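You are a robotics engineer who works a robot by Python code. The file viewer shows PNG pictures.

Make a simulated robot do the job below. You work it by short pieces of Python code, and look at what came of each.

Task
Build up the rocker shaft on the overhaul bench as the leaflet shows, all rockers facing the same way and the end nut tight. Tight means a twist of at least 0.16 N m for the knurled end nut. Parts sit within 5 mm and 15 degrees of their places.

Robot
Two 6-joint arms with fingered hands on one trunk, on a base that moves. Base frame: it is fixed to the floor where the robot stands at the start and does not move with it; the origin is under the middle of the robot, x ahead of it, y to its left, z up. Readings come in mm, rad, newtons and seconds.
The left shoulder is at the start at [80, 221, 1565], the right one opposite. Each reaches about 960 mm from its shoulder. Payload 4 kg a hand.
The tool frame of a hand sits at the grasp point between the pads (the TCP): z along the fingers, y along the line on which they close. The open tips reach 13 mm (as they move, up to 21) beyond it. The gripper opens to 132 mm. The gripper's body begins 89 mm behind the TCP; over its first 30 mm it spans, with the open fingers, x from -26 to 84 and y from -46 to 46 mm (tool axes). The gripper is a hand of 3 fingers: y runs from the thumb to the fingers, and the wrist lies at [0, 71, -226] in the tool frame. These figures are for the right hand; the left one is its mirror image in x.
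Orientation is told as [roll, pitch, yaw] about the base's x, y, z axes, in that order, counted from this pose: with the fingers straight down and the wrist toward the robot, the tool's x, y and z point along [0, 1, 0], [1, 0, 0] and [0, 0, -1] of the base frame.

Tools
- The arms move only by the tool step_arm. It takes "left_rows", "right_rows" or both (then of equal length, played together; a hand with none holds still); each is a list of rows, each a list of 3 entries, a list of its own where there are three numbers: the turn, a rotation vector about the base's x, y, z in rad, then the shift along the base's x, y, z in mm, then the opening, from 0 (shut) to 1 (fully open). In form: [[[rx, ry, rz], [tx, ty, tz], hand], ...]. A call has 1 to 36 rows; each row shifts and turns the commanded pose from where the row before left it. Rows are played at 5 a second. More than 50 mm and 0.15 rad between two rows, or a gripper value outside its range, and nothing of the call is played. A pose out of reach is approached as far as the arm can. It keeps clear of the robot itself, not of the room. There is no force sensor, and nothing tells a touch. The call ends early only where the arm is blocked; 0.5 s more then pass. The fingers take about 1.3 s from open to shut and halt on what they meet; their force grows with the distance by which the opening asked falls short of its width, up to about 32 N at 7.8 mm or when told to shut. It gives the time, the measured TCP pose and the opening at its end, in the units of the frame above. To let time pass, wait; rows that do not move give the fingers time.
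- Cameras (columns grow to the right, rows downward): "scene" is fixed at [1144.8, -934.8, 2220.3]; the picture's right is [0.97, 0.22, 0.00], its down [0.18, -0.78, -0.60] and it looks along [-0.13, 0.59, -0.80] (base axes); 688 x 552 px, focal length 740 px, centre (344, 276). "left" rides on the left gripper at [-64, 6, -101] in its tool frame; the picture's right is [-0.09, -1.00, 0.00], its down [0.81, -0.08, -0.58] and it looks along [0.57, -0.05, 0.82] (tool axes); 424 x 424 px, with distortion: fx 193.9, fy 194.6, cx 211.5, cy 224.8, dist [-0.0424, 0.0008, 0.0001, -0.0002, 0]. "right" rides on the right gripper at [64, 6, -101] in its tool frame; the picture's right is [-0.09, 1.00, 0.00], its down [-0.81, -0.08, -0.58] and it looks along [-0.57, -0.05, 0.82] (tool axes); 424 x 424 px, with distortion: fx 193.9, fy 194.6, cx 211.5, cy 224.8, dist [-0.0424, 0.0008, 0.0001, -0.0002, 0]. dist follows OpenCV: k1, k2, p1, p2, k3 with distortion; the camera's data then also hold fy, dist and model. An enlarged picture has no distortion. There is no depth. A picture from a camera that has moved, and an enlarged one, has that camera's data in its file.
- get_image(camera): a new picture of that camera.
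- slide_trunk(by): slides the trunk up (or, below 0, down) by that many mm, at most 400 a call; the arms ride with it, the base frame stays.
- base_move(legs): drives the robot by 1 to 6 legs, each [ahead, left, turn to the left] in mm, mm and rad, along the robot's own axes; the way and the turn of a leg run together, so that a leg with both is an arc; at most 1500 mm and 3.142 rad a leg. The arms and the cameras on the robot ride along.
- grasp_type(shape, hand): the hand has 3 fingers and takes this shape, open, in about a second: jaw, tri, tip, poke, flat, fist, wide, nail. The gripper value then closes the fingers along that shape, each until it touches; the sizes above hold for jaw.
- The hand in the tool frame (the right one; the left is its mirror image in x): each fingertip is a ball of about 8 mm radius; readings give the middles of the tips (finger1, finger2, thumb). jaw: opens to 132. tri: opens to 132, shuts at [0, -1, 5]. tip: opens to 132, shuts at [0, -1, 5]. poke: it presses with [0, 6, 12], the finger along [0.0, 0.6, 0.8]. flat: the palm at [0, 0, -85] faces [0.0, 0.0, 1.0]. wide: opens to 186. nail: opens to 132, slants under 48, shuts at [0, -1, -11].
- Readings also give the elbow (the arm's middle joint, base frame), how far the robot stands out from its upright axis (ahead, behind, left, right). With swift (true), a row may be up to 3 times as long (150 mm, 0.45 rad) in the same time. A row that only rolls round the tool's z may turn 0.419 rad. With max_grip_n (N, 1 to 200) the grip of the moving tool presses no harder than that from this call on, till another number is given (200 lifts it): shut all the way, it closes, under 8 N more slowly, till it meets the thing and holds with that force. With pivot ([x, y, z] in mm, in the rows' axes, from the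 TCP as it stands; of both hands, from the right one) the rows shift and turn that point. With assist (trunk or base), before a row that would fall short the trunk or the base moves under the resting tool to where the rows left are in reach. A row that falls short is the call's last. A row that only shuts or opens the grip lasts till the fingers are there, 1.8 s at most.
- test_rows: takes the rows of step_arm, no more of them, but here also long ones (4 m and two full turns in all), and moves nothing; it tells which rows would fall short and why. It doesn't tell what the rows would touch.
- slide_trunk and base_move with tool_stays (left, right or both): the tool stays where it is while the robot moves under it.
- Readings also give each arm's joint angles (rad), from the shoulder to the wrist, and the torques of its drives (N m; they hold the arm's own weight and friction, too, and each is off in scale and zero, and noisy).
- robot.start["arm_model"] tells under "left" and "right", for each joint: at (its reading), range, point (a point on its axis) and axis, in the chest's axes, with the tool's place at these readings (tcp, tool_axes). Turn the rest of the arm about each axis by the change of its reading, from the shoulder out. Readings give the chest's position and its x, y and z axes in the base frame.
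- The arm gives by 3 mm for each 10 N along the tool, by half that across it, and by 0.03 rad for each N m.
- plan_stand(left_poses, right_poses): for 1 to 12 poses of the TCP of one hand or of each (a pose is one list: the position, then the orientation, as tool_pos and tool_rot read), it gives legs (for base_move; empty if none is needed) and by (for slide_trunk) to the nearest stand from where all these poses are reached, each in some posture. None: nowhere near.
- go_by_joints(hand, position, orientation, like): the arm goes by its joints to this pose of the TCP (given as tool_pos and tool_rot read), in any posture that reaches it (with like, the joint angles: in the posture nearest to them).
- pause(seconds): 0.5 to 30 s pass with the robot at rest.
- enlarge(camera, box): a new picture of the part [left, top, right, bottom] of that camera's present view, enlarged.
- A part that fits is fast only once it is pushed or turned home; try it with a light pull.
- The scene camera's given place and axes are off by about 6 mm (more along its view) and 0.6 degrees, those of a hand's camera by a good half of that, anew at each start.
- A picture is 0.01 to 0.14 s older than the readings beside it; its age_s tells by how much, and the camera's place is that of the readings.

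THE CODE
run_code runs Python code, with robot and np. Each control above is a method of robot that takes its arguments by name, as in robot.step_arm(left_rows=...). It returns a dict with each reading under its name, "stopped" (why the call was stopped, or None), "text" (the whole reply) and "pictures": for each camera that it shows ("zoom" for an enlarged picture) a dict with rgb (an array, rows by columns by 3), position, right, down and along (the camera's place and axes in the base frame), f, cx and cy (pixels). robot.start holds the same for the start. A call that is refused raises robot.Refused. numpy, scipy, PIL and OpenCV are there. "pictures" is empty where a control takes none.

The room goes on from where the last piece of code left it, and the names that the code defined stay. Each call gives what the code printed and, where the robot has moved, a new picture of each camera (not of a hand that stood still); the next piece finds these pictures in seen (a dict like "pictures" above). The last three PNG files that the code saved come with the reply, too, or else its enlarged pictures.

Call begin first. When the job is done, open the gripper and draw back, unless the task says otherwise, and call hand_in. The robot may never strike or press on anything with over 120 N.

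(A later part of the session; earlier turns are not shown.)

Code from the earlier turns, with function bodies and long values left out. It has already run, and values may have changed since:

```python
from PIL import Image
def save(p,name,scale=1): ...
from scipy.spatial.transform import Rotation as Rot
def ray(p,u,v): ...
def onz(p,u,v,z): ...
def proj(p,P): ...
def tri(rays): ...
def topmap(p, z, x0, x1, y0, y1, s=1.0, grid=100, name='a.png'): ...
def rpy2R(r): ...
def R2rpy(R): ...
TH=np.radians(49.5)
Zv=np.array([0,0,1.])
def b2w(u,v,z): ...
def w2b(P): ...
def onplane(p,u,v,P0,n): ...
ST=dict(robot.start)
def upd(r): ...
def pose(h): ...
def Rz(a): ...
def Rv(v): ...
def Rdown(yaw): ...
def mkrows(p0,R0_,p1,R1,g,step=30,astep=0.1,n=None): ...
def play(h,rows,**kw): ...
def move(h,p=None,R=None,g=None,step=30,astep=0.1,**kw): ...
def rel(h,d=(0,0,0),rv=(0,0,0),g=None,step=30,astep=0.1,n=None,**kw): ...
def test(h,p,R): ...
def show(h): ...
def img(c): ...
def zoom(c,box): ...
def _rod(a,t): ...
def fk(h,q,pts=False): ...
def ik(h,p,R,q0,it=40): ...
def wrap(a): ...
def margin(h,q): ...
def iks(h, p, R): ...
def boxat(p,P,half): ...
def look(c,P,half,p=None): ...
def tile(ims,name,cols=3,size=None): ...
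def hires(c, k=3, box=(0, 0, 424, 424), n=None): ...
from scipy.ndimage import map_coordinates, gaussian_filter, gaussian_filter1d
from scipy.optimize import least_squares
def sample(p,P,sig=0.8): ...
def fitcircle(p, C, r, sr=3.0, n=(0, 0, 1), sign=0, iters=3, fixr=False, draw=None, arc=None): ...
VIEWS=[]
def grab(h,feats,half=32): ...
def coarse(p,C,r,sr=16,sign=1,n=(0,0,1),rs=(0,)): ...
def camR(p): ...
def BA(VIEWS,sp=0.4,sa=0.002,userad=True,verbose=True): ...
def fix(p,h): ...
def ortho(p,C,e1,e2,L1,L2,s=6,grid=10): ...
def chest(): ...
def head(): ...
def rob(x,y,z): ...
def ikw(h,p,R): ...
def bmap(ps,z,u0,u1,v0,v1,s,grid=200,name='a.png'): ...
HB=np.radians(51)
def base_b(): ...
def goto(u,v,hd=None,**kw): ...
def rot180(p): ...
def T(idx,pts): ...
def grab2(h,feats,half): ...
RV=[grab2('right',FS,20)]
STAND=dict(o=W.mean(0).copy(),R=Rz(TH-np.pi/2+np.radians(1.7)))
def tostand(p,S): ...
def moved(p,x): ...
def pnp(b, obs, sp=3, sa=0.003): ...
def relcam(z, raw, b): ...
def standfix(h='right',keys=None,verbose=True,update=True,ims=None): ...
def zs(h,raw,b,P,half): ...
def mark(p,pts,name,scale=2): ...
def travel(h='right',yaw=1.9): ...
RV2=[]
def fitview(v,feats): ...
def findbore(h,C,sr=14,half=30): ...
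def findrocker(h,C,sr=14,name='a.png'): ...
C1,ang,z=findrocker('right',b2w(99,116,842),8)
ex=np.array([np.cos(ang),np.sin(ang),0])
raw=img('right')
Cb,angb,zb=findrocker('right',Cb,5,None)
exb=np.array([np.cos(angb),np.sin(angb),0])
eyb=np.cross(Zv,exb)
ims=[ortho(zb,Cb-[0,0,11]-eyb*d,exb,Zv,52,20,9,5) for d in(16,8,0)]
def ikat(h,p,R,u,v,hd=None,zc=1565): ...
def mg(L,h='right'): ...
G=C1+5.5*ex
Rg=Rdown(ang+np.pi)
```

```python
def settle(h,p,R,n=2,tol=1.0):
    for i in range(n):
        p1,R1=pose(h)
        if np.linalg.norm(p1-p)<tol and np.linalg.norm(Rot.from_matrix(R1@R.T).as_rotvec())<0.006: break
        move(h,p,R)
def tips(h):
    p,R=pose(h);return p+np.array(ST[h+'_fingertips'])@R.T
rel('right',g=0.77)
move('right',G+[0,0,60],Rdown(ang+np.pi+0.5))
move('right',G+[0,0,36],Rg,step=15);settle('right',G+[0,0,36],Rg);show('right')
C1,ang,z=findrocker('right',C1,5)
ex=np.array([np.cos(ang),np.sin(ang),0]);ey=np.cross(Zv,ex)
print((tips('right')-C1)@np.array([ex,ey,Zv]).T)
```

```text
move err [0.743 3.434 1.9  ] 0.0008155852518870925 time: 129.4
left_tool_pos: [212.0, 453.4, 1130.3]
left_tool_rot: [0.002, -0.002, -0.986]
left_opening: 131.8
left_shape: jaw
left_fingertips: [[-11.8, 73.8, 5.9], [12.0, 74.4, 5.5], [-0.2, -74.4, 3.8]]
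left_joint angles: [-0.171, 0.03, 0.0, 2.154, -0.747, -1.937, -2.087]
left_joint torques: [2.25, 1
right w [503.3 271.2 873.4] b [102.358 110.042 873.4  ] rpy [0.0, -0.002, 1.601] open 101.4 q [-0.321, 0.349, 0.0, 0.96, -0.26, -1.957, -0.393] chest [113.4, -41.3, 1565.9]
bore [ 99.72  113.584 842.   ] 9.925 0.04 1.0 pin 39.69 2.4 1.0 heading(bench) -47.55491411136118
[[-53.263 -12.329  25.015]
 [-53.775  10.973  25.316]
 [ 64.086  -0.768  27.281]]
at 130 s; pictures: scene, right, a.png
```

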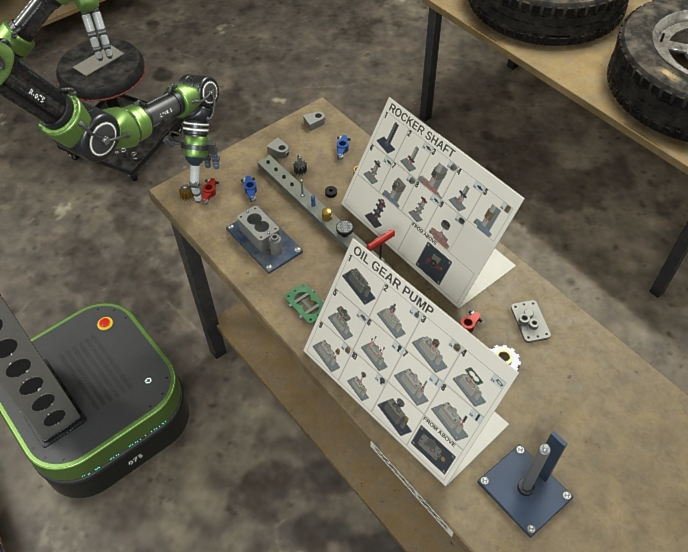

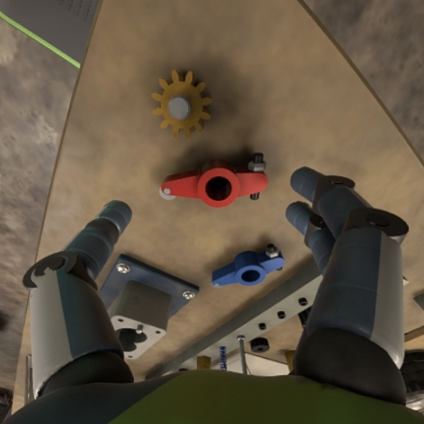

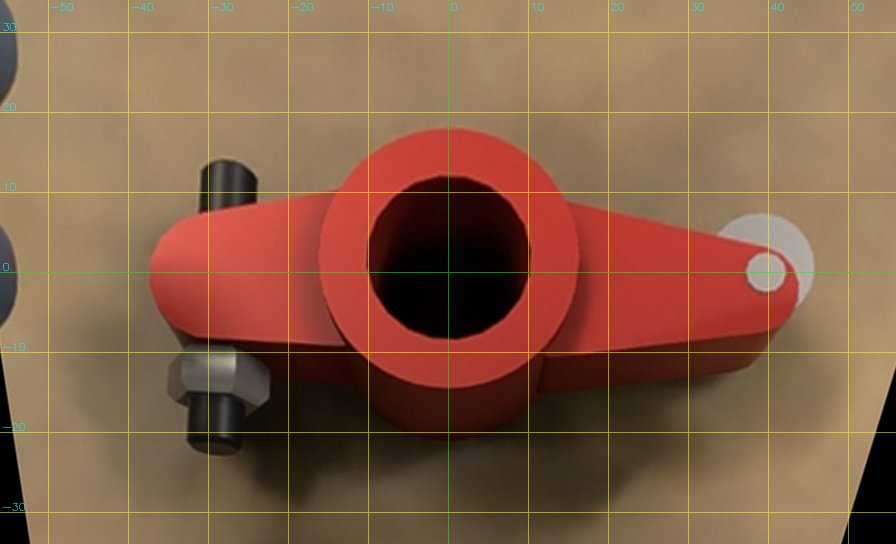

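```python
G=C1+5.5*ex;G[2]=837.5;Rg=Rdown(ang+np.pi)
move('right',G,Rg,step=8);settle('right',G,Rg);show('right')
def handcam(h='right'):
    # camera fixed in the tool frame
    raw=img(h);b=dict(raw);b['position']=HC[h][0].copy();b['right'],b['down'],b['along']=HC[h][1].T;return raw,b
HC={}
L=[(v['pose'],fix(v['base'],'right')) for v in RV+RV2]
HC['right']=(np.mean([R.T@(b['position']-p) for (p,R),b in L],0),Rot.from_matrix([R.T@camR(b) for (p,R),b in L]).mean().as_matrix())
L=[(v['pose'],fix(v['base'],'left')) for v in VIEWS]
HC['left']=(np.mean([R.T@(b['position']-p) for (p,R),b in L],0),Rot.from_matrix([R.T@camR(b) for (p,R),b in L]).mean().as_matrix())
print(HC)
def edgepts(p,C,r,n,sr=0.8,sign=0,N=120):
    n=np.array(n,float)/np.linalg.norm(n);e1=np.cross([0,1,0],n);e1/=np.linalg.norm(e1);e2=np.cross(n,e1)
    th=np.linspace(0,2*np.pi,N,endpoint=False);rr=np.arange(r-sr,r+sr,0.02)
    D=np.cos(th)[:,None]*e1+np.sin(th)[:,None]*e2
    I=sample(p,C+D[:,None,:]*rr[None,:,None],1.0);Gd=gaussian_filter1d(I,5,axis=1,order=1,mode='nearest')
    g=np.linalg.norm(Gd,axis=-1) if sign==0 else sign*Gd.sum(-1)
    k=g.argmax(1);w=g.max(1);ok=(k>1)&(k<len(rr)-2)&(w>0.12*np.median(w))
    P=(C+D*rr[k][:,None])[ok]-p['position'];return P/np.linalg.norm(P,axis=1)[:,None]
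RB=10.05
def inhand(h='right',C0=(0,-5,-4),n0=(0,0,-1),ro=None,sr=9,verbose=True,name=None):
    raw,b=handcam(h);C0=np.array(C0,float);n=np.array(n0,float);n/=np.linalg.norm(n)
    z=relcam(zoom(h,boxat(b,C0,26)),raw,b)
    C,r=coarse(z,C0,10,sr,n=n,rs=(-.6,-.3,0,.3,.6));C,r,rms,fr=fitcircle(z,C,r,1.2,n=n,sign=1)
    o=b['position'];C=o+(C-o)*RB/r;rO=ro
    for it in range(3):
        E=[edgepts(z,C,RB,n,sign=1)]+([edgepts(z,C,rO,n)] if ro else [])
        def res(x):
            nn=n+np.array([x[3],x[4],0]);nn/=np.linalg.norm(nn);out=[]
            for D,rad in zip(E,(RB,x[5])):
                P=o+D*(((x[:3]-o)@nn)/(D@nn))[:,None];out.append(np.linalg.norm(P-x[:3],axis=1)-rad)
            return np.r_[np.concatenate(out),(x[5]-(rO or 0))*0.01]
        s=least_squares(res,np.r_[C,0,0,rO or 0],loss='soft_l1',f_scale=0.06)
        C=s.x[:3];n=n+np.array([s.x[3],s.x[4],0]);n/=np.linalg.norm(n);rO=s.x[5] if ro else None
    if verbose: print('in hand: bore top',C,'tilt deg',np.degrees(n[:2]),'outer',rO,'res',np.median(np.abs(s.fun)))
    if name: save(z,name,1.5)
    return C,n
ref=inhand(ro=16)
rel('right',g=0.0,max_grip_n=6);upd(robot.pause(seconds=0.6));show('right');print(ST['right_fingertips'])
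cur=inhand(ro=16)
save(zoom('right',[60,100,380,300]),'a.png',2)
```

```text
right w [505.7 269.5 837.9] b [105.287 110.308 837.9  ] rpy [0.01, -0.005, 1.601] open 101.4 q [-0.312, 0.422, 0.0, 0.726, -0.243, -1.799, -0.363] chest [113.5, -41.2, 1565.9]
{'right': (array([  60.848,    7.152, -101.371]), array([[-0.092, -0.812, -0.576],
       [ 0.996, -0.077, -0.051],
       [-0.004, -0.578,  0.816]])), 'left': (array([ -64.679,    7.483, -100.726]), array([[-0.091,  0.814,  0.573],
       [-0.996, -0.075, -0.05 ],
       [ 0.002, -0.575,  0.818]]))}
in hand: bore top [  7.966   4.977 -17.594] tilt deg [-0.781  2.226] outer 15.68720851670501 res 0.4195782938794901
right w [505.7 269.8 838. ] b [105.092 110.536 838.   ] rpy [0.01, -0.005, 1.603] open 56.3 q [-0.312, 0.422, 0.0, 0.728, -0.243, -1.799, -0.363] chest [113.5, -41.0, 1565.9]
[[12.7, 39.6, 4.9], [-12.0, 37.3, 4.8], [0.5, -34.9, 4.1]]
in hand: bore top [-9.645 -4.714 -4.504] tilt deg [0.4   0.218] outer 15.941553233115878 res 0.020150537720282635
at 135 s; pictures: scene, right, a.png
```

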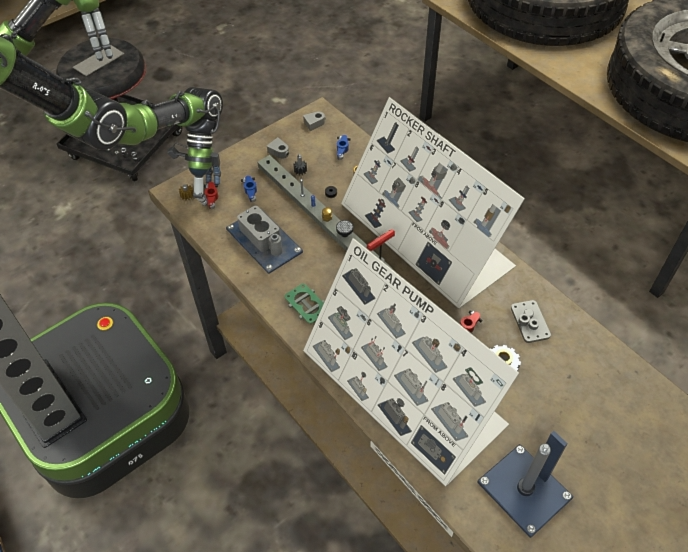

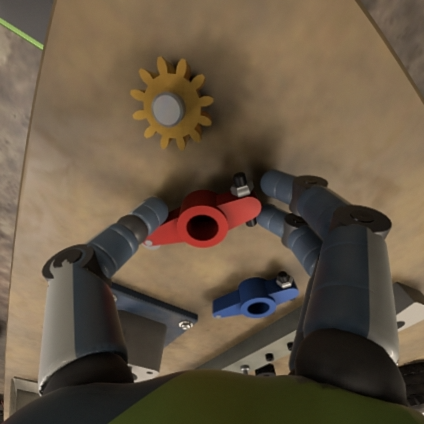

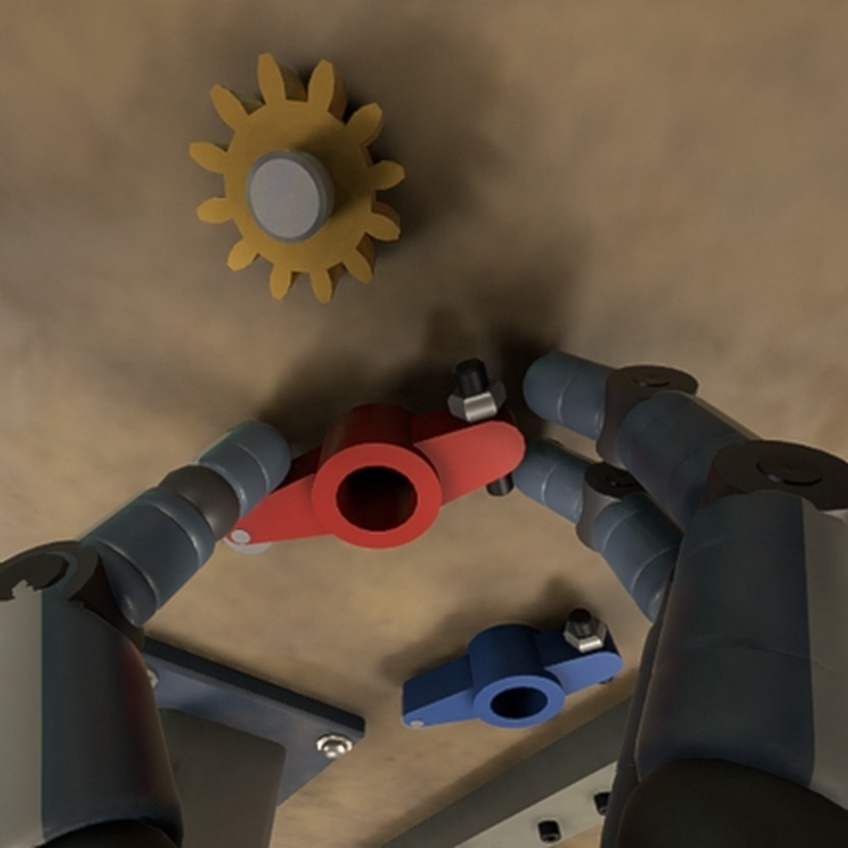

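```python
import glob
fs=sorted(glob.glob('*_*.png'));print(fs[-12:])
zsf=[f for f in fs if 'zoom' in f][-3:]
rf=[f for f in fs if 'right' in f][-6:]
tile([np.array(Image.open(f).convert('RGB')) for f in zsf+rf],'a.png',3)
rel('right',g=0.77)
```

```text
[]
Traceback (most recent call last):
  File "code34", line 6, in <module>
    tile([np.array(Image.open(f).convert('RGB')) for f in zsf+rf],'a.png',3)
    ~~~~^^^^^^^^^^^^^^^^^^^^^^^^^^^^^^^^^^^^^^^^^^^^^^^^^^^^^^^^^^^^^^^^^^^^
  File "code11", line 13, in tile
    H=max(i.shape[0] for i in ims);W=max(i.shape[1] for i in ims)
ValueError: max() iterable argument is empty
at 135 s; pictures: none, as the robot has not moved
```

```python
print(ref)
rel('right',g=0.77);upd(robot.pause(seconds=0.5));show('right');print(ST['right_fingertips'])
raw,b=handcam('right')
z=relcam(zoom('right',[80,100,350,290]),raw,b)
ex_t,ey_t=np.array([0,-1.,0]),np.array([-1.,0,0])
tile([ortho(z,np.array([0,0,zz]),ex_t,ey_t,75,35,7,10) for zz in(-0.5,5)],'a.png',1)
```

```text
(array([  7.966,   4.977, -17.594]), array([-0.014,  0.039, -0.999]))
right w [505.7 269.6 838. ] b [105.222 110.384 838.   ] rpy [0.01, -0.005, 1.603] open 101.7 q [-0.312, 0.422, 0.0, 0.728, -0.243, -1.799, -0.363] chest [113.5, -41.1, 1565.9]
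[[11.7, 58.8, 5.0], [-12.3, 59.1, 4.6], [0.2, -59.5, 3.6]]
at 137 s; pictures: scene, right, a.png
```

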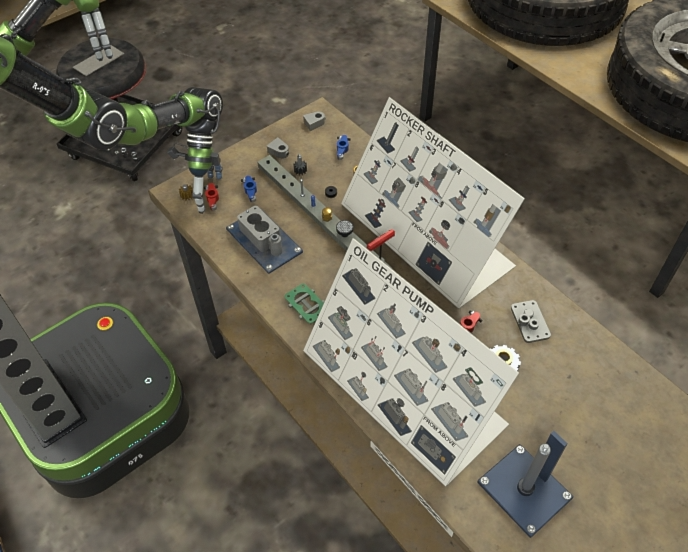

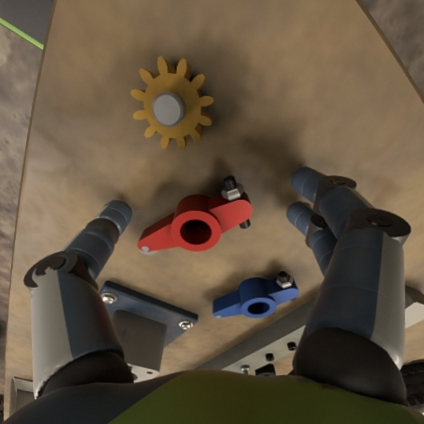

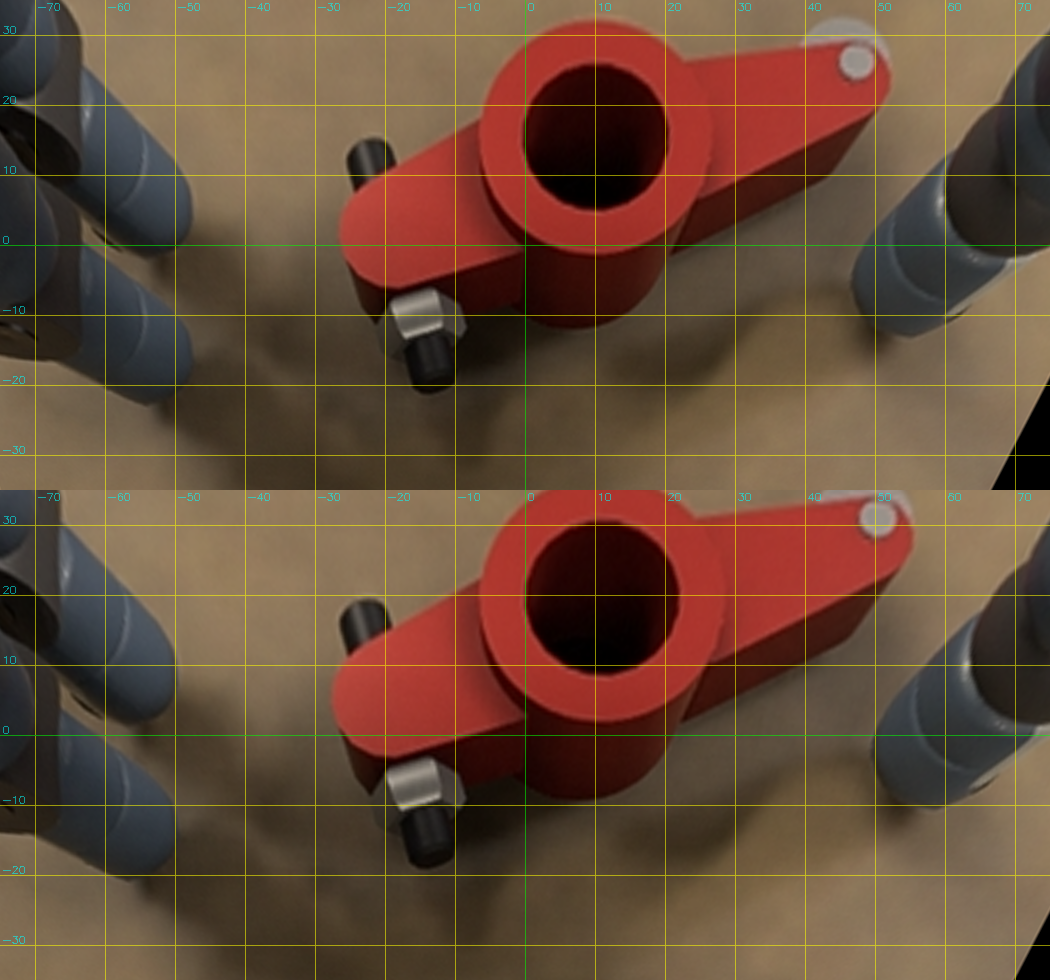

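```python
rel('right',[0,0,35],step=12)
move('right',b2w(115,120,915),Rdown(HB+1.7),step=20)
ims=[]
for g in (0.34,0.25):
    rel('right',g=g,max_grip_n=15);upd(robot.pause(seconds=0.8));print(ST['right_opening'],ST['right_fingertips'])
    raw,b=handcam('right');z=relcam(zoom('right',[20,130,410,400]),raw,b)
    i1=ortho(z,np.array([0,-40,-30.]),np.array([0,1.,0]),np.array([0,0,-1.]),40,50,6,10)
    i2=ortho(z,np.array([12,40,-30.]),np.array([0,1.,0]),np.array([0,0,-1.]),40,50,6,10)
    ims+=[i1,i2]
tile(ims,'b.png',2)
C1,ang,z=findrocker('right',b2w(118,115,842),16)
```

```text
45.1 [[11.8, 30.6, 5.6], [-12.1, 30.6, 5.6], [0.1, -32.1, 3.9]]
32.4 [[11.8, 23.9, 4.5], [-11.3, 24.7, 4.1], [0.9, -24.9, 3.8]]
bore [119.864 109.957 842.   ] 10.014 0.04 1.0 pin 39.92 2.45 1.0 heading(bench) -28.155451785375977
at 145 s; pictures: scene, right, b.png, a.png
```

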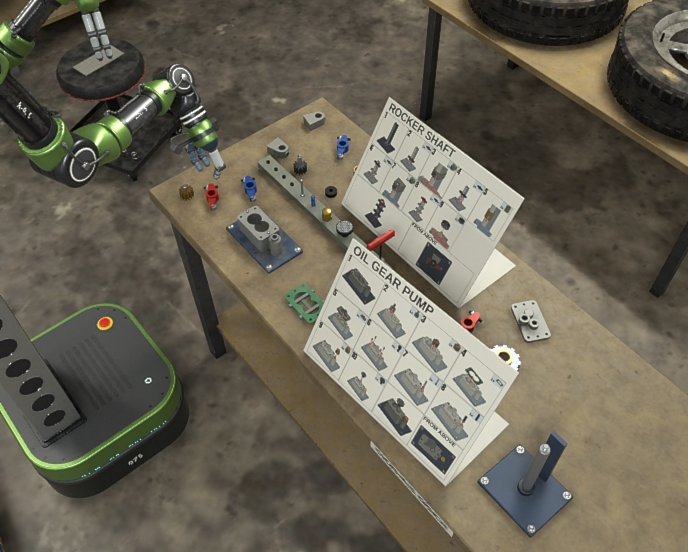

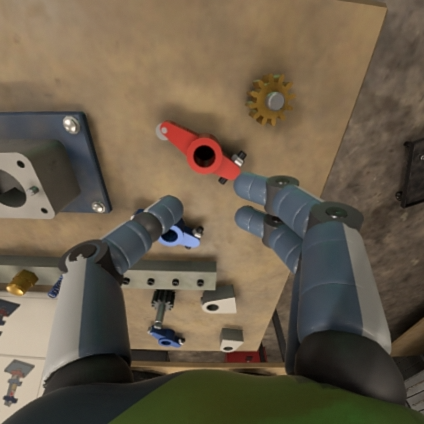

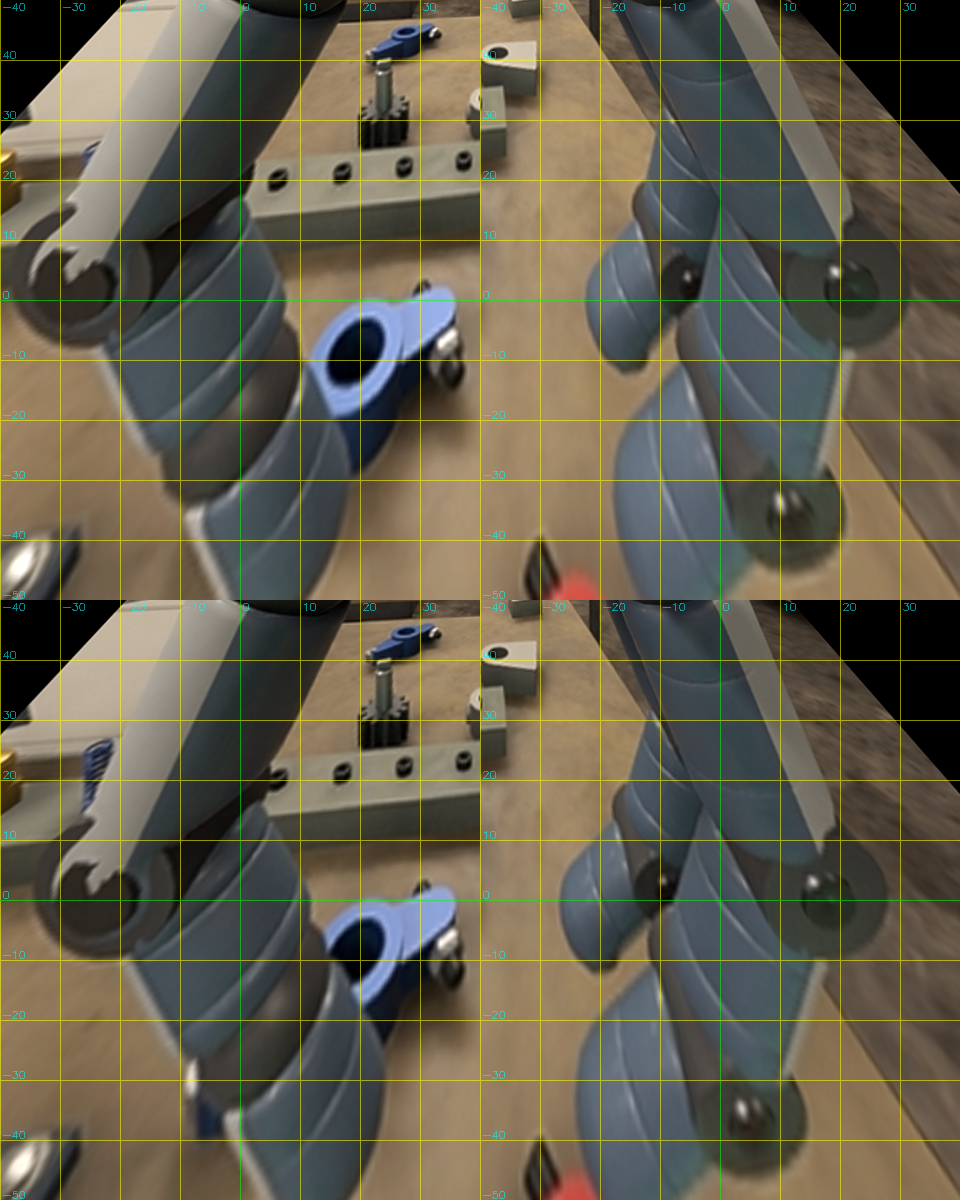

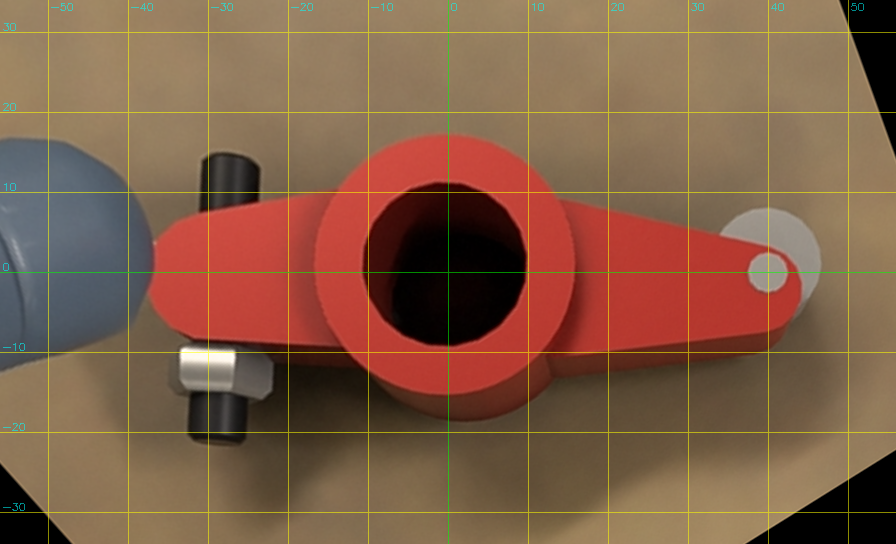

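```python
def axes(ang): return np.array([np.cos(ang),np.sin(ang),0]),np.array([-np.sin(ang),np.cos(ang),0])
a0=ang-np.radians(2)   # body axis of the rocker
ex,ey=axes(a0);Rg=Rdown(a0-np.pi/2)
G=C1+4.0*ey;G[2]=837.5
print([[round(margin('right',q),2) for q in ikw('right',G+[0,0,dz],Rg)] for dz in(0,60,200)])
rel('right',g=0.305)
raw=img('right');b=fix(raw,'right');z=relcam(zoom('right',boxat(b,b2w(90,85,843),75)),raw,b)
i1=ortho(z,C1+[0,0,2]-ey*30,ex,ey,60,60,5,10)
move('right',G+[0,0,45],Rg,step=15,astep=0.08);settle('right',G+[0,0,45],Rg);show('right')
C1,ang,z=findrocker('right',C1,5,None)
raw=img('right');b=fix(raw,'right');z=relcam(zoom('right',boxat(b,b2w(90,85,843),75)),raw,b)
i2=ortho(z,C1+[0,0,2]-ey*30,ex,ey,60,60,5,10);tile([i1,i2],'a.png',2)
print((tips('right')-C1)@np.array([ex,ey,Zv]).T)
```

```text
[[np.float64(1.07), np.float64(0.4)], [np.float64(0.91), np.float64(0.33)], [np.float64(0.57), np.float64(0.26)]]
right w [519.6 261.4 883. ] b [121.117 113.176 883.   ] rpy [0.004, 0.0, -2.803] open 39.8 q [-0.349, 0.002, 0.0, 1.442, -0.625, -1.065, -2.025] chest [113.6, -41.7, 1565.8]
bore [122.133 110.755 842.   ] 9.963 0.04 1.0 pin 39.57 2.46 1.0 heading(bench) -28.371048485175336
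[[ 10.054 -26.206  35.748]
 [-14.146 -26.529  35.852]
 [ -2.008  31.083  37.5  ]]
at 150 s; pictures: scene, right, a.png
```

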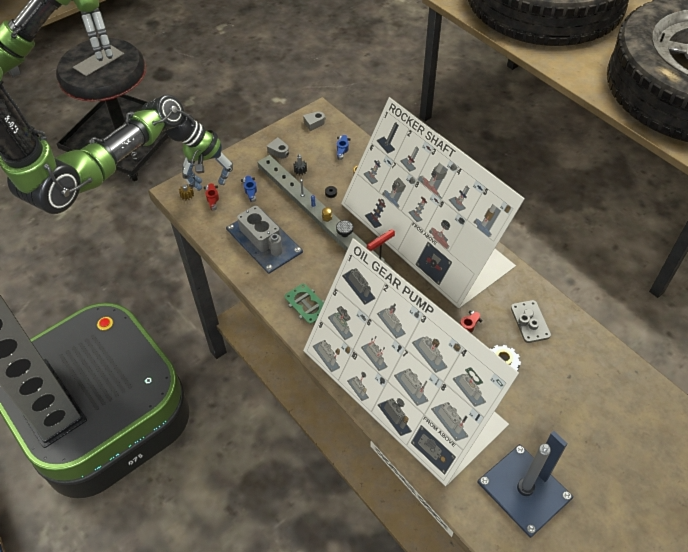

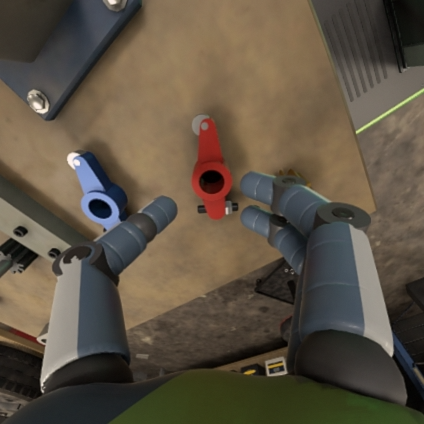

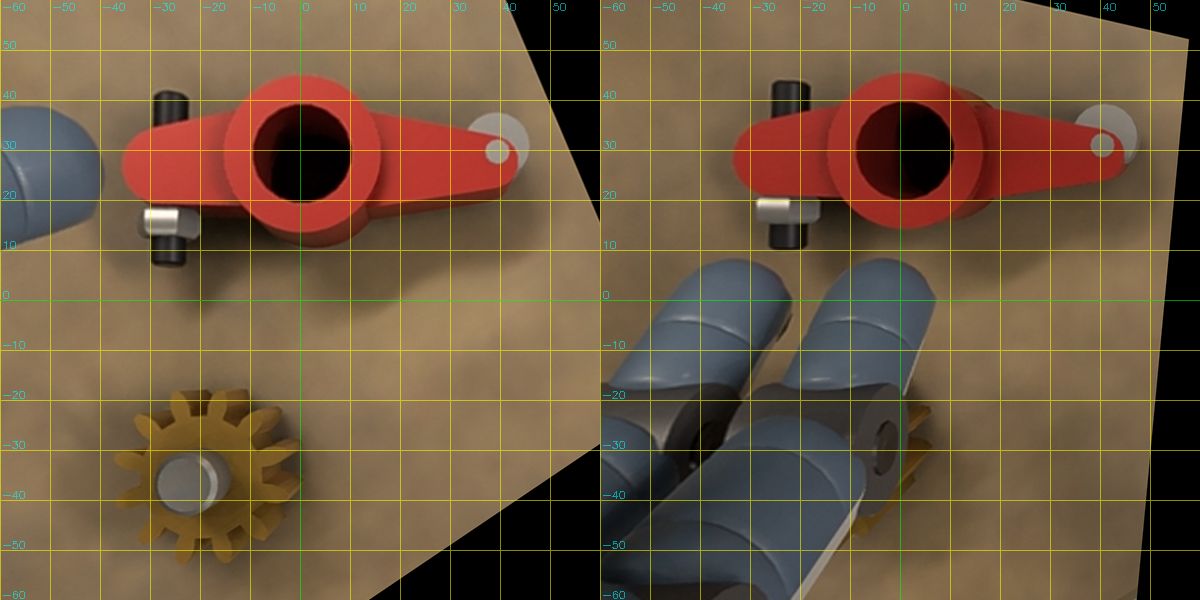

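```python
def tool2w(h,d): return pose(h)[1]@np.array(d,float)
def approach(h,goal,C0,ro=16,tol=0.5,n=3,axes_=(1,1,1),sr=9):
    # shift the hand till the bore top lies at goal in the tool frame
    for i in range(n):
        C,nn=inhand(h,C0,ro=ro,sr=sr)
        d=(C-np.array(goal,float))*np.array(axes_)
        if np.linalg.norm(d)<tol: break
        if np.linalg.norm(d[:2])>10: print('big lateral',d);break
        if np.linalg.norm(d[:2])>1.5 and d[2]>6:
            rel(h,tool2w(h,d*[1,1,0]),step=5);d=d*[0,0,1]
        rel(h,tool2w(h,d),step=7);upd(robot.pause(seconds=0.5));C0=goal
    return C,nn
C,n=approach('right',(0,3.5,16),(0,3,41),n=2)
C,n=approach('right',(0,3.5,-4.5),(0,3.5,16),n=3);show('right')
ref=inhand(C0=(0,3.5,-4.5),ro=16)
rel('right',g=0.0,max_grip_n=6);upd(robot.pause(seconds=0.6));show('right');print(ST['right_fingertips'])
cur=inhand(C0=(0,0,-4.5),ro=16)
save(zoom('right',[110,90,330,310]),'a.png',2)
```

```text
in hand: bore top [ 0.414  2.158 41.333] tilt deg [ 0.046 -0.122] outer 15.930472979126076 res 0.02001207968605101
in hand: bore top [ 1.186  4.637 16.801] tilt deg [ 0.097 -0.124] outer 15.931614502815572 res 0.019655822393261246
in hand: bore top [-0.067  3.048 16.096] tilt deg [ 0.09  -0.116] outer 15.937212940177698 res 0.020551694513351038
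in hand: bore top [-1.144  2.639 -4.8  ] tilt deg [-0.336 -0.03 ] outer 15.9441043793009 res 0.019693164093013138
in hand: bore top [ 0.266  4.308 -3.926] tilt deg [-0.294 -0.014] outer 15.943582144640708 res 0.01949864721005312
right w [520. 260. 835.] b [122.331 112.371 835.   ] rpy [-0.004, 0.001, -2.802] open 39.8 q [-0.344, 0.042, 0.0, 1.251, -0.679, -0.937, -1.916] chest [113.6, -41.6, 1565.8]
in hand: bore top [-0.126  2.46  -6.281] tilt deg [-0.33  -0.046] outer 15.940259290333781 res 0.020014681788216748
right w [519.8 259.7 835.2] b [122.373 112.013 835.2  ] rpy [-0.004, 0.001, -2.802] open 24.7 q [-0.344, 0.04, 0.0, 1.253, -0.679, -0.937, -1.918] chest [113.7, -41.6, 1565.8]
[[11.5, 21.6, 4.5], [-12.3, 20.9, 6.1], [-0.5, -21.3, 4.7]]
in hand: bore top [-0.068  2.105 -6.419] tilt deg [-0.62  1.14] outer 15.942426079243205 res 0.020157637876296874
at 159 s; pictures: scene, right, a.png
```

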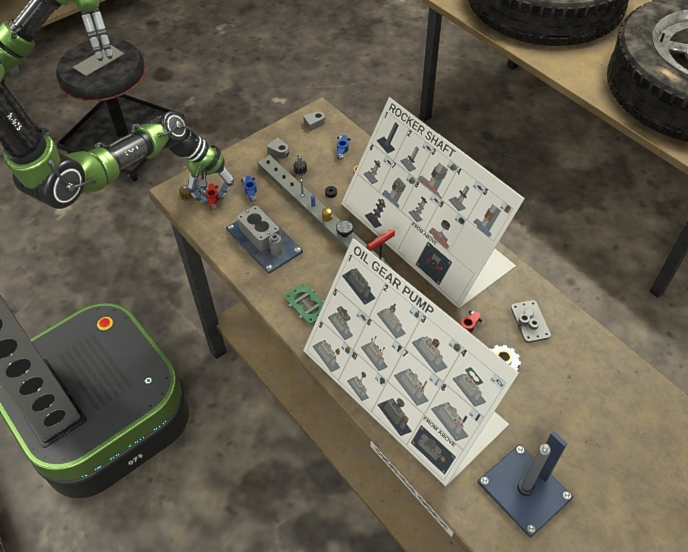

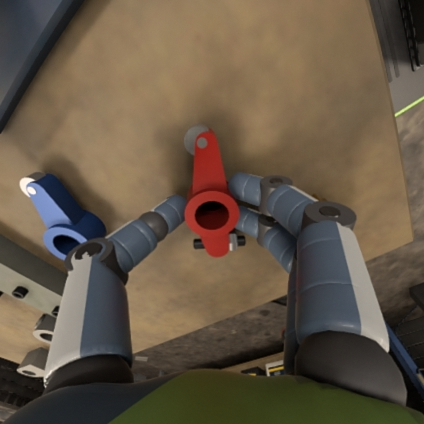

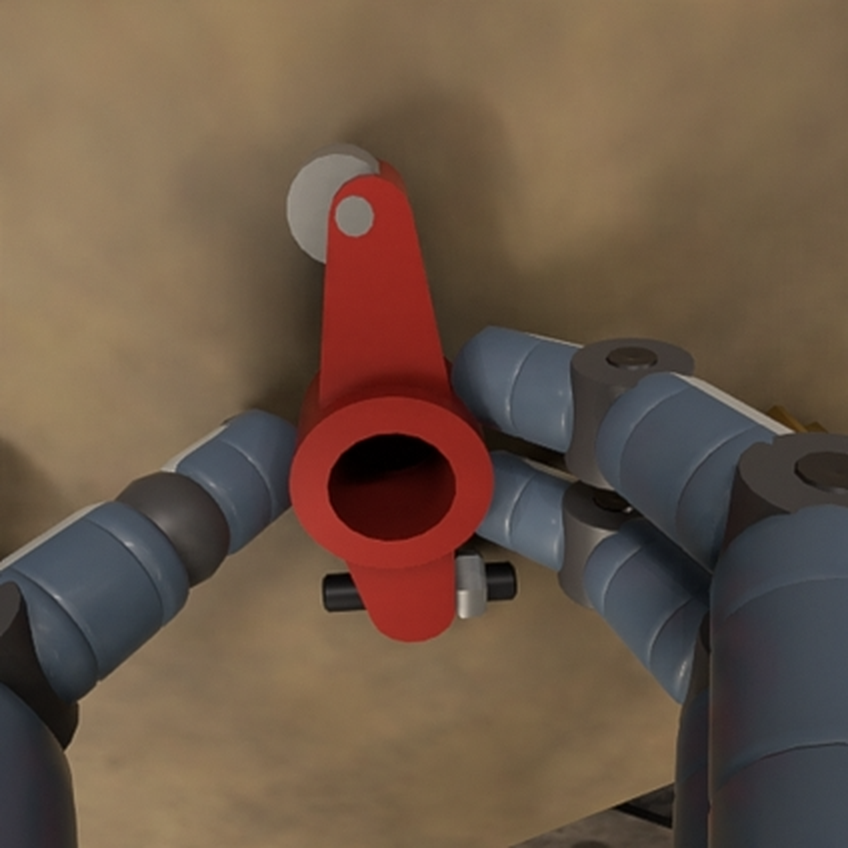

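```python
rel('right',g=0.0,max_grip_n=15,n=3);upd(robot.pause(seconds=0.5));print(ST['right_opening'],ST['right_fingertips'])
cur=inhand(C0=cur[0],ro=16,sr=4)
rel('right',[0,0,24],step=6);rel('right',[0,0,60],step=15);upd(robot.pause(seconds=0.5));print(ST['right_opening'],ST['right_fingertips'])
cur=inhand(C0=cur[0],ro=16,sr=4)
```

```text
24.8 [[12.2, 20.4, 4.8], [-12.0, 19.9, 4.8], [-0.2, -20.6, 2.7]]
in hand: bore top [ 0.083  2.305 -6.866] tilt deg [-0.059  1.376] outer 15.939391977098332 res 0.019952720734325524
24.8 [[12.2, 20.4, 4.8], [-12.0, 19.9, 4.8], [-0.2, -20.6, 2.7]]
in hand: bore top [ 0.177  2.308 -6.983] tilt deg [-0.003  1.415] outer 15.91093859538764 res 0.01997285565390783
at 164 s; pictures: scene, right, 427_zoom.png, 432_zoom.png
```

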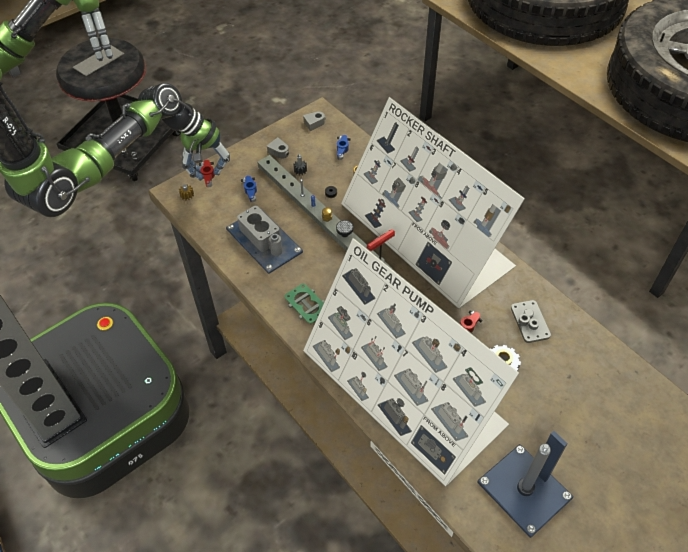

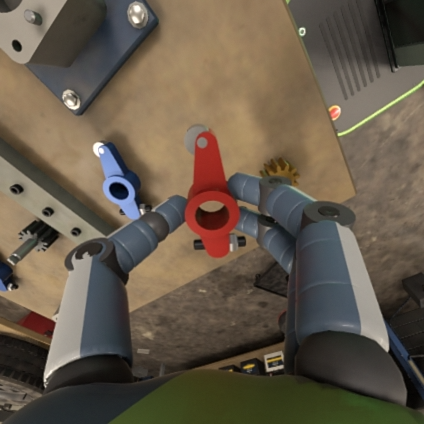

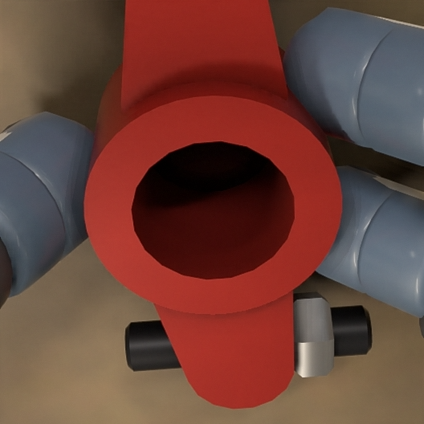

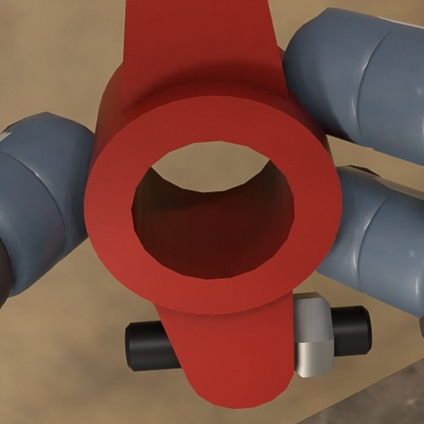

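```python
def s2w(p): return STAND['o']+STAND['R']@np.array(p,float)
def w2s(P): return (np.asarray(P,float)-STAND['o'])@STAND['R']
HS=TH+np.radians(1.7)
def Rs(yaw,tilt=0):
    # yaw (deg) from the stand's back direction; tilt leans the hand toward its camera side
    R=Rdown(HS+np.radians(yaw));return R@Rv([0,-np.radians(tilt),0])
print(STAND['R'].T@Rs(135,35)@np.array([0,71,-226]))
tests=[(135,0,260),(135,0,160),(135,35,160),(135,35,30),(90,0,260),(90,0,130),(90,35,130),(90,35,50),(180,0,260),(180,0,170)]
for u,v,dh in[(850,-400,0),(950,-400,0),(950,-450,0),(1050,-400,0),(1050,-450,0),(1150,-400,0),(1250,-380,0),(1250,-380,0.3)]:
    print(u,v,dh,[mg(ikat('right',s2w([0,0,z]),Rs(y,t),u,v,HB+dh)) for y,t,z in tests])
```

```text
[  41.456 -141.866  185.128]
850 -400 0 [0.48, 0.6, 0.43, 0.21, 0.19, 0.47, 0.95, 1.12, 0.07, 0.11]
950 -400 0 [0.49, 0.72, 0.81, 0.91, 0.07, 0.35, 0.76, 0.92, -0.13, -0.13]
950 -450 0 [0.54, 0.78, 0.82, 0.96, 0.14, 0.44, 0.8, 0.96, -0.14, -0.13]
1050 -400 0 [0.41, 0.63, 0.9, 1.14, -0.02, 0.27, 0.59, 0.75, 0.08, 0.12]
1050 -450 0 [0.48, 0.71, 1.05, 0.95, 0.07, 0.39, 0.65, 0.82, 0.06, 0.1]
1150 -400 0 [0.35, 0.57, 0.99, 1.02, -0.06, 0.27, 0.47, 0.65, 0.27, 0.35]
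1250 -380 0 [0.31, 0.53, 0.96, 0.85, -0.07, None, 0.39, None, 0.46, 0.57]
1250 -380 0.3 [0.2, 0.42, 0.89, 1.15, -0.21, 0.1, 0.29, 0.47, 0.45, 0.55]
at 164 s; pictures: none, as the robot has not moved
```

```python
move('right',pose('right')[0]+[0,0,120],step=30)
travel(yaw=2.2)
goto(1000,-440,HB)
move('right',s2w([0,0,285]),Rs(135));upd(robot.pause(seconds=0.5));show('right')
ims=[];raw,b=standfix(ims=ims);tile(ims,'a.png',3,250)
cur=inhand(C0=cur[0],ro=16,sr=4)
```

```text
base (array([1017.813, -444.609]), np.float64(50.477581751025525))
right w [1350.9 -348.2 1117.1] b [1149.146  189.518 1117.1  ] rpy [-0.003, 0.0, -3.033] open 24.1 q [-0.246, 0.414, 0.0, 1.585, -0.576, -1.58, -2.255] chest [839.0, -738.9, 1564.3]
pnp ['wFR', 'wFL', 'wBR'] [ 0.099  1.213 -0.102] [ 0.426 -0.321 -1.87 ] res 0.008
in hand: bore top [-0.161  1.027 -6.649] tilt deg [-0.485 -0.82 ] outer 15.953117333566862 res 0.019090324759347688
at 175 s; pictures: scene, right, left, a.png
```

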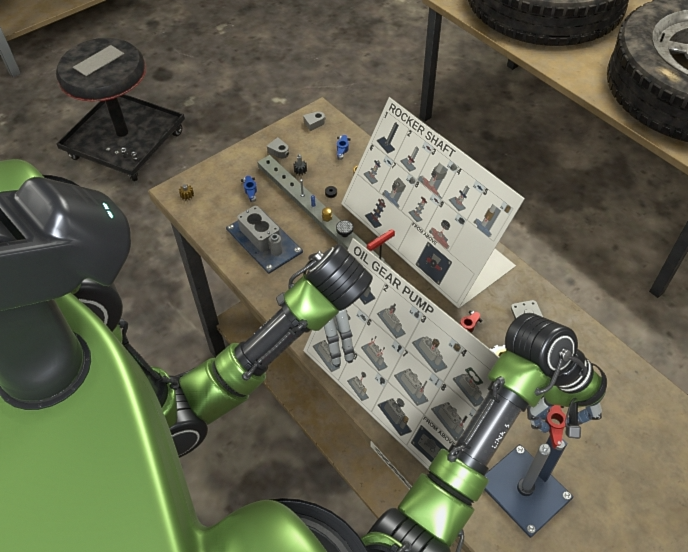

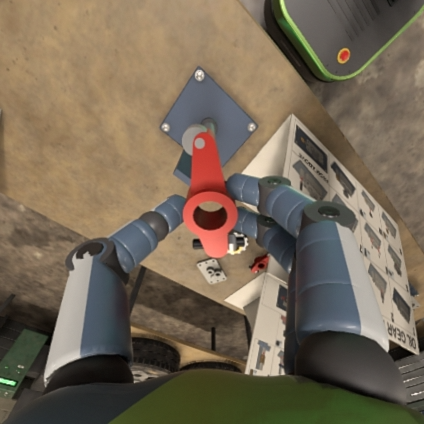

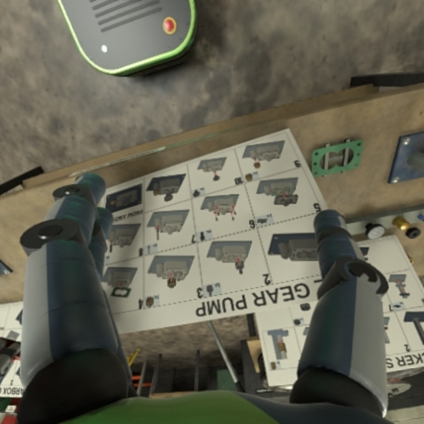

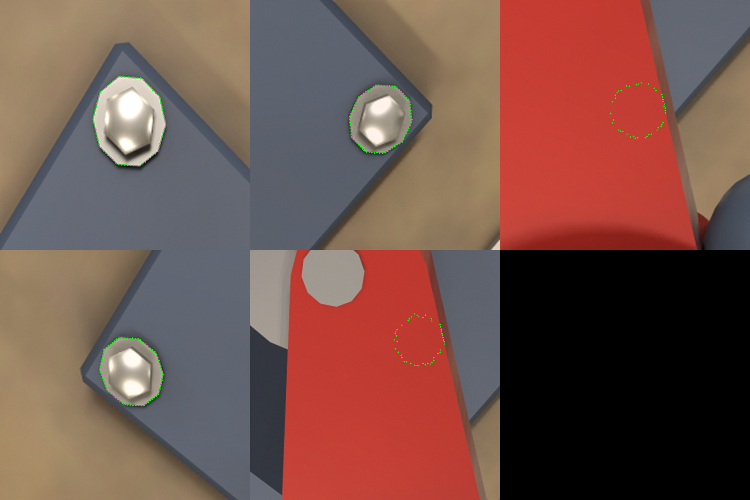

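```python
def partpose(b,C,n,H,h='right'):
    # tool pose in the stand frame from the camera pose; part's bottom centre and axis
    Rt=camR(b)@HC[h][1].T;pt=b['position']-Rt@HC[h][0]
    ax=Rt@n;top=pt+Rt@C
    return top-ax*H,ax,pt,Rt
def meas(H=22,ro=16,verbose=True,keys=None):
    global cur
    raw,b=standfix(verbose=False,update=False,keys=keys)
    cur=inhand(C0=cur[0],n0=cur[1],ro=ro,sr=4,verbose=False)
    bot,ax,pt,Rt=partpose(b,*cur,H)
    if verbose: print('bottom',bot,'tilt',np.degrees(ax[:2]),'| tcp cam',pt,'tcp read',w2s(pose('right')[0]),'| hand',cur[0],np.degrees(cur[1][:2]))
    return bot,ax,pt,Rt
move('right',s2w([14,14,250]),Rs(135),step=15);upd(robot.pause(seconds=0.5))
raw,b=standfix()
prev=meas()[2]
for d in [(0.5,0,0),(0.5,0,0),(0,0,0),(0,0,0),(-1,0,0),(0,1,0),(0,-1,0),(0,0,-2),(0,0,-2),(0,0,2)]:
    rel('right',STAND['R']@np.array(d,float));upd(robot.pause(seconds=0.5))
    pt=meas()[2];print('   asked',d,'got',pt-prev);prev=pt
```

```text
pnp ['wFR', 'wFL', 'wBR'] [-1.356 -2.054 -0.469] [ 0.042 -0.232 -0.017] res 0.005
bottom [ 12.971  11.256 235.241] tilt [0.428 0.903] | tcp cam [ 13.926  12.21  250.572] tcp read [ 11.959  11.246 250.025] | hand [-0.149  1.002 -6.663] [-0.499 -0.828]
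bottom [ 12.723  11.153 235.715] tilt [ 0.71  -0.139] | tcp cam [ 13.897  12.137 250.66 ] tcp read [ 11.944  11.105 250.125] | hand [ 0.075  1.385 -7.051] [ 0.432 -0.293]
   asked (0.5, 0, 0) got [-0.029 -0.073  0.087]
bottom [ 13.482  11.487 234.965] tilt [ 0.642 -0.011] | tcp cam [ 14.631  12.516 249.887] tcp read [ 13.285  11.671 249.825] | hand [ 0.085  1.39  -7.073] [ 0.391 -0.274]
   asked (0.5, 0, 0) got [ 0.733  0.38  -0.773]
bottom [ 13.489  11.555 234.964] tilt [ 0.669 -0.033] | tcp cam [ 14.656  12.567 249.902] tcp read [ 13.363  11.733 249.925] | hand [ 0.073  1.389 -7.057] [ 0.423 -0.281]
   asked (0, 0, 0) got [0.025 0.051 0.015]
bottom [ 13.487  11.548 234.958] tilt [ 0.66  -0.038] | tcp cam [ 14.651  12.557 249.899] tcp read [ 13.363  11.733 249.925] | hand [ 0.07   1.388 -7.054] [ 0.42  -0.272]
   asked (0, 0, 0) got [-0.005 -0.011 -0.003]
bottom [ 12.757  11.975 234.838] tilt [ 0.587 -0.008] | tcp cam [ 13.913  13.005 249.78 ] tcp read [ 12.769  12.153 249.625] | hand [ 0.063  1.411 -7.052] [ 0.341 -0.23 ]
   asked (-1, 0, 0) got [-0.738  0.449 -0.119]
bottom [ 12.79   11.959 234.857] tilt [ 0.604 -0.011] | tcp cam [ 13.957  12.986 249.808] tcp read [ 12.831  12.076 249.725] | hand [ 0.057  1.412 -7.044] [ 0.348 -0.243]
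   asked (0, 1, 0) got [ 0.043 -0.02   0.028]
bottom [ 12.01   11.057 234.79 ] tilt [0.549 0.006] | tcp cam [ 13.157  12.092 249.731] tcp read [ 11.96   10.605 249.125] | hand [ 0.063  1.413 -7.055] [ 0.338 -0.23 ]
   asked (0, -1, 0) got [-0.8   -0.893 -0.077]
bottom [ 12.342  11.223 232.618] tilt [ 0.543 -0.031] | tcp cam [ 13.497  12.239 247.577] tcp read [ 12.24   11.215 246.325] | hand [ 0.052  1.414 -7.037] [ 0.36  -0.216]
   asked (0, 0, -2) got [ 0.34   0.146 -2.154]
bottom [ 12.029  11.079 230.262] tilt [-0.563 -0.038] | tcp cam [ 13.263  12.322 245.361] tcp read [ 12.77   11.513 245.225] | hand [-0.131  1.932 -6.895] [-0.327  0.573]
   asked (0, 0, -2) got [-0.234  0.083 -2.215]
bottom [ 12.486  10.304 232.205] tilt [-0.459 -0.19 ] | tcp cam [ 13.742  11.512 247.306] tcp read [ 13.334  10.812 247.625] | hand [-0.122  1.933 -6.894] [-0.327  0.583]
   asked (0, 0, 2) got [ 0.479 -0.809  1.945]
at 187 s; pictures: scene, right, 560_zoom.png, 561_zoom.png, 563_zoom.png
```

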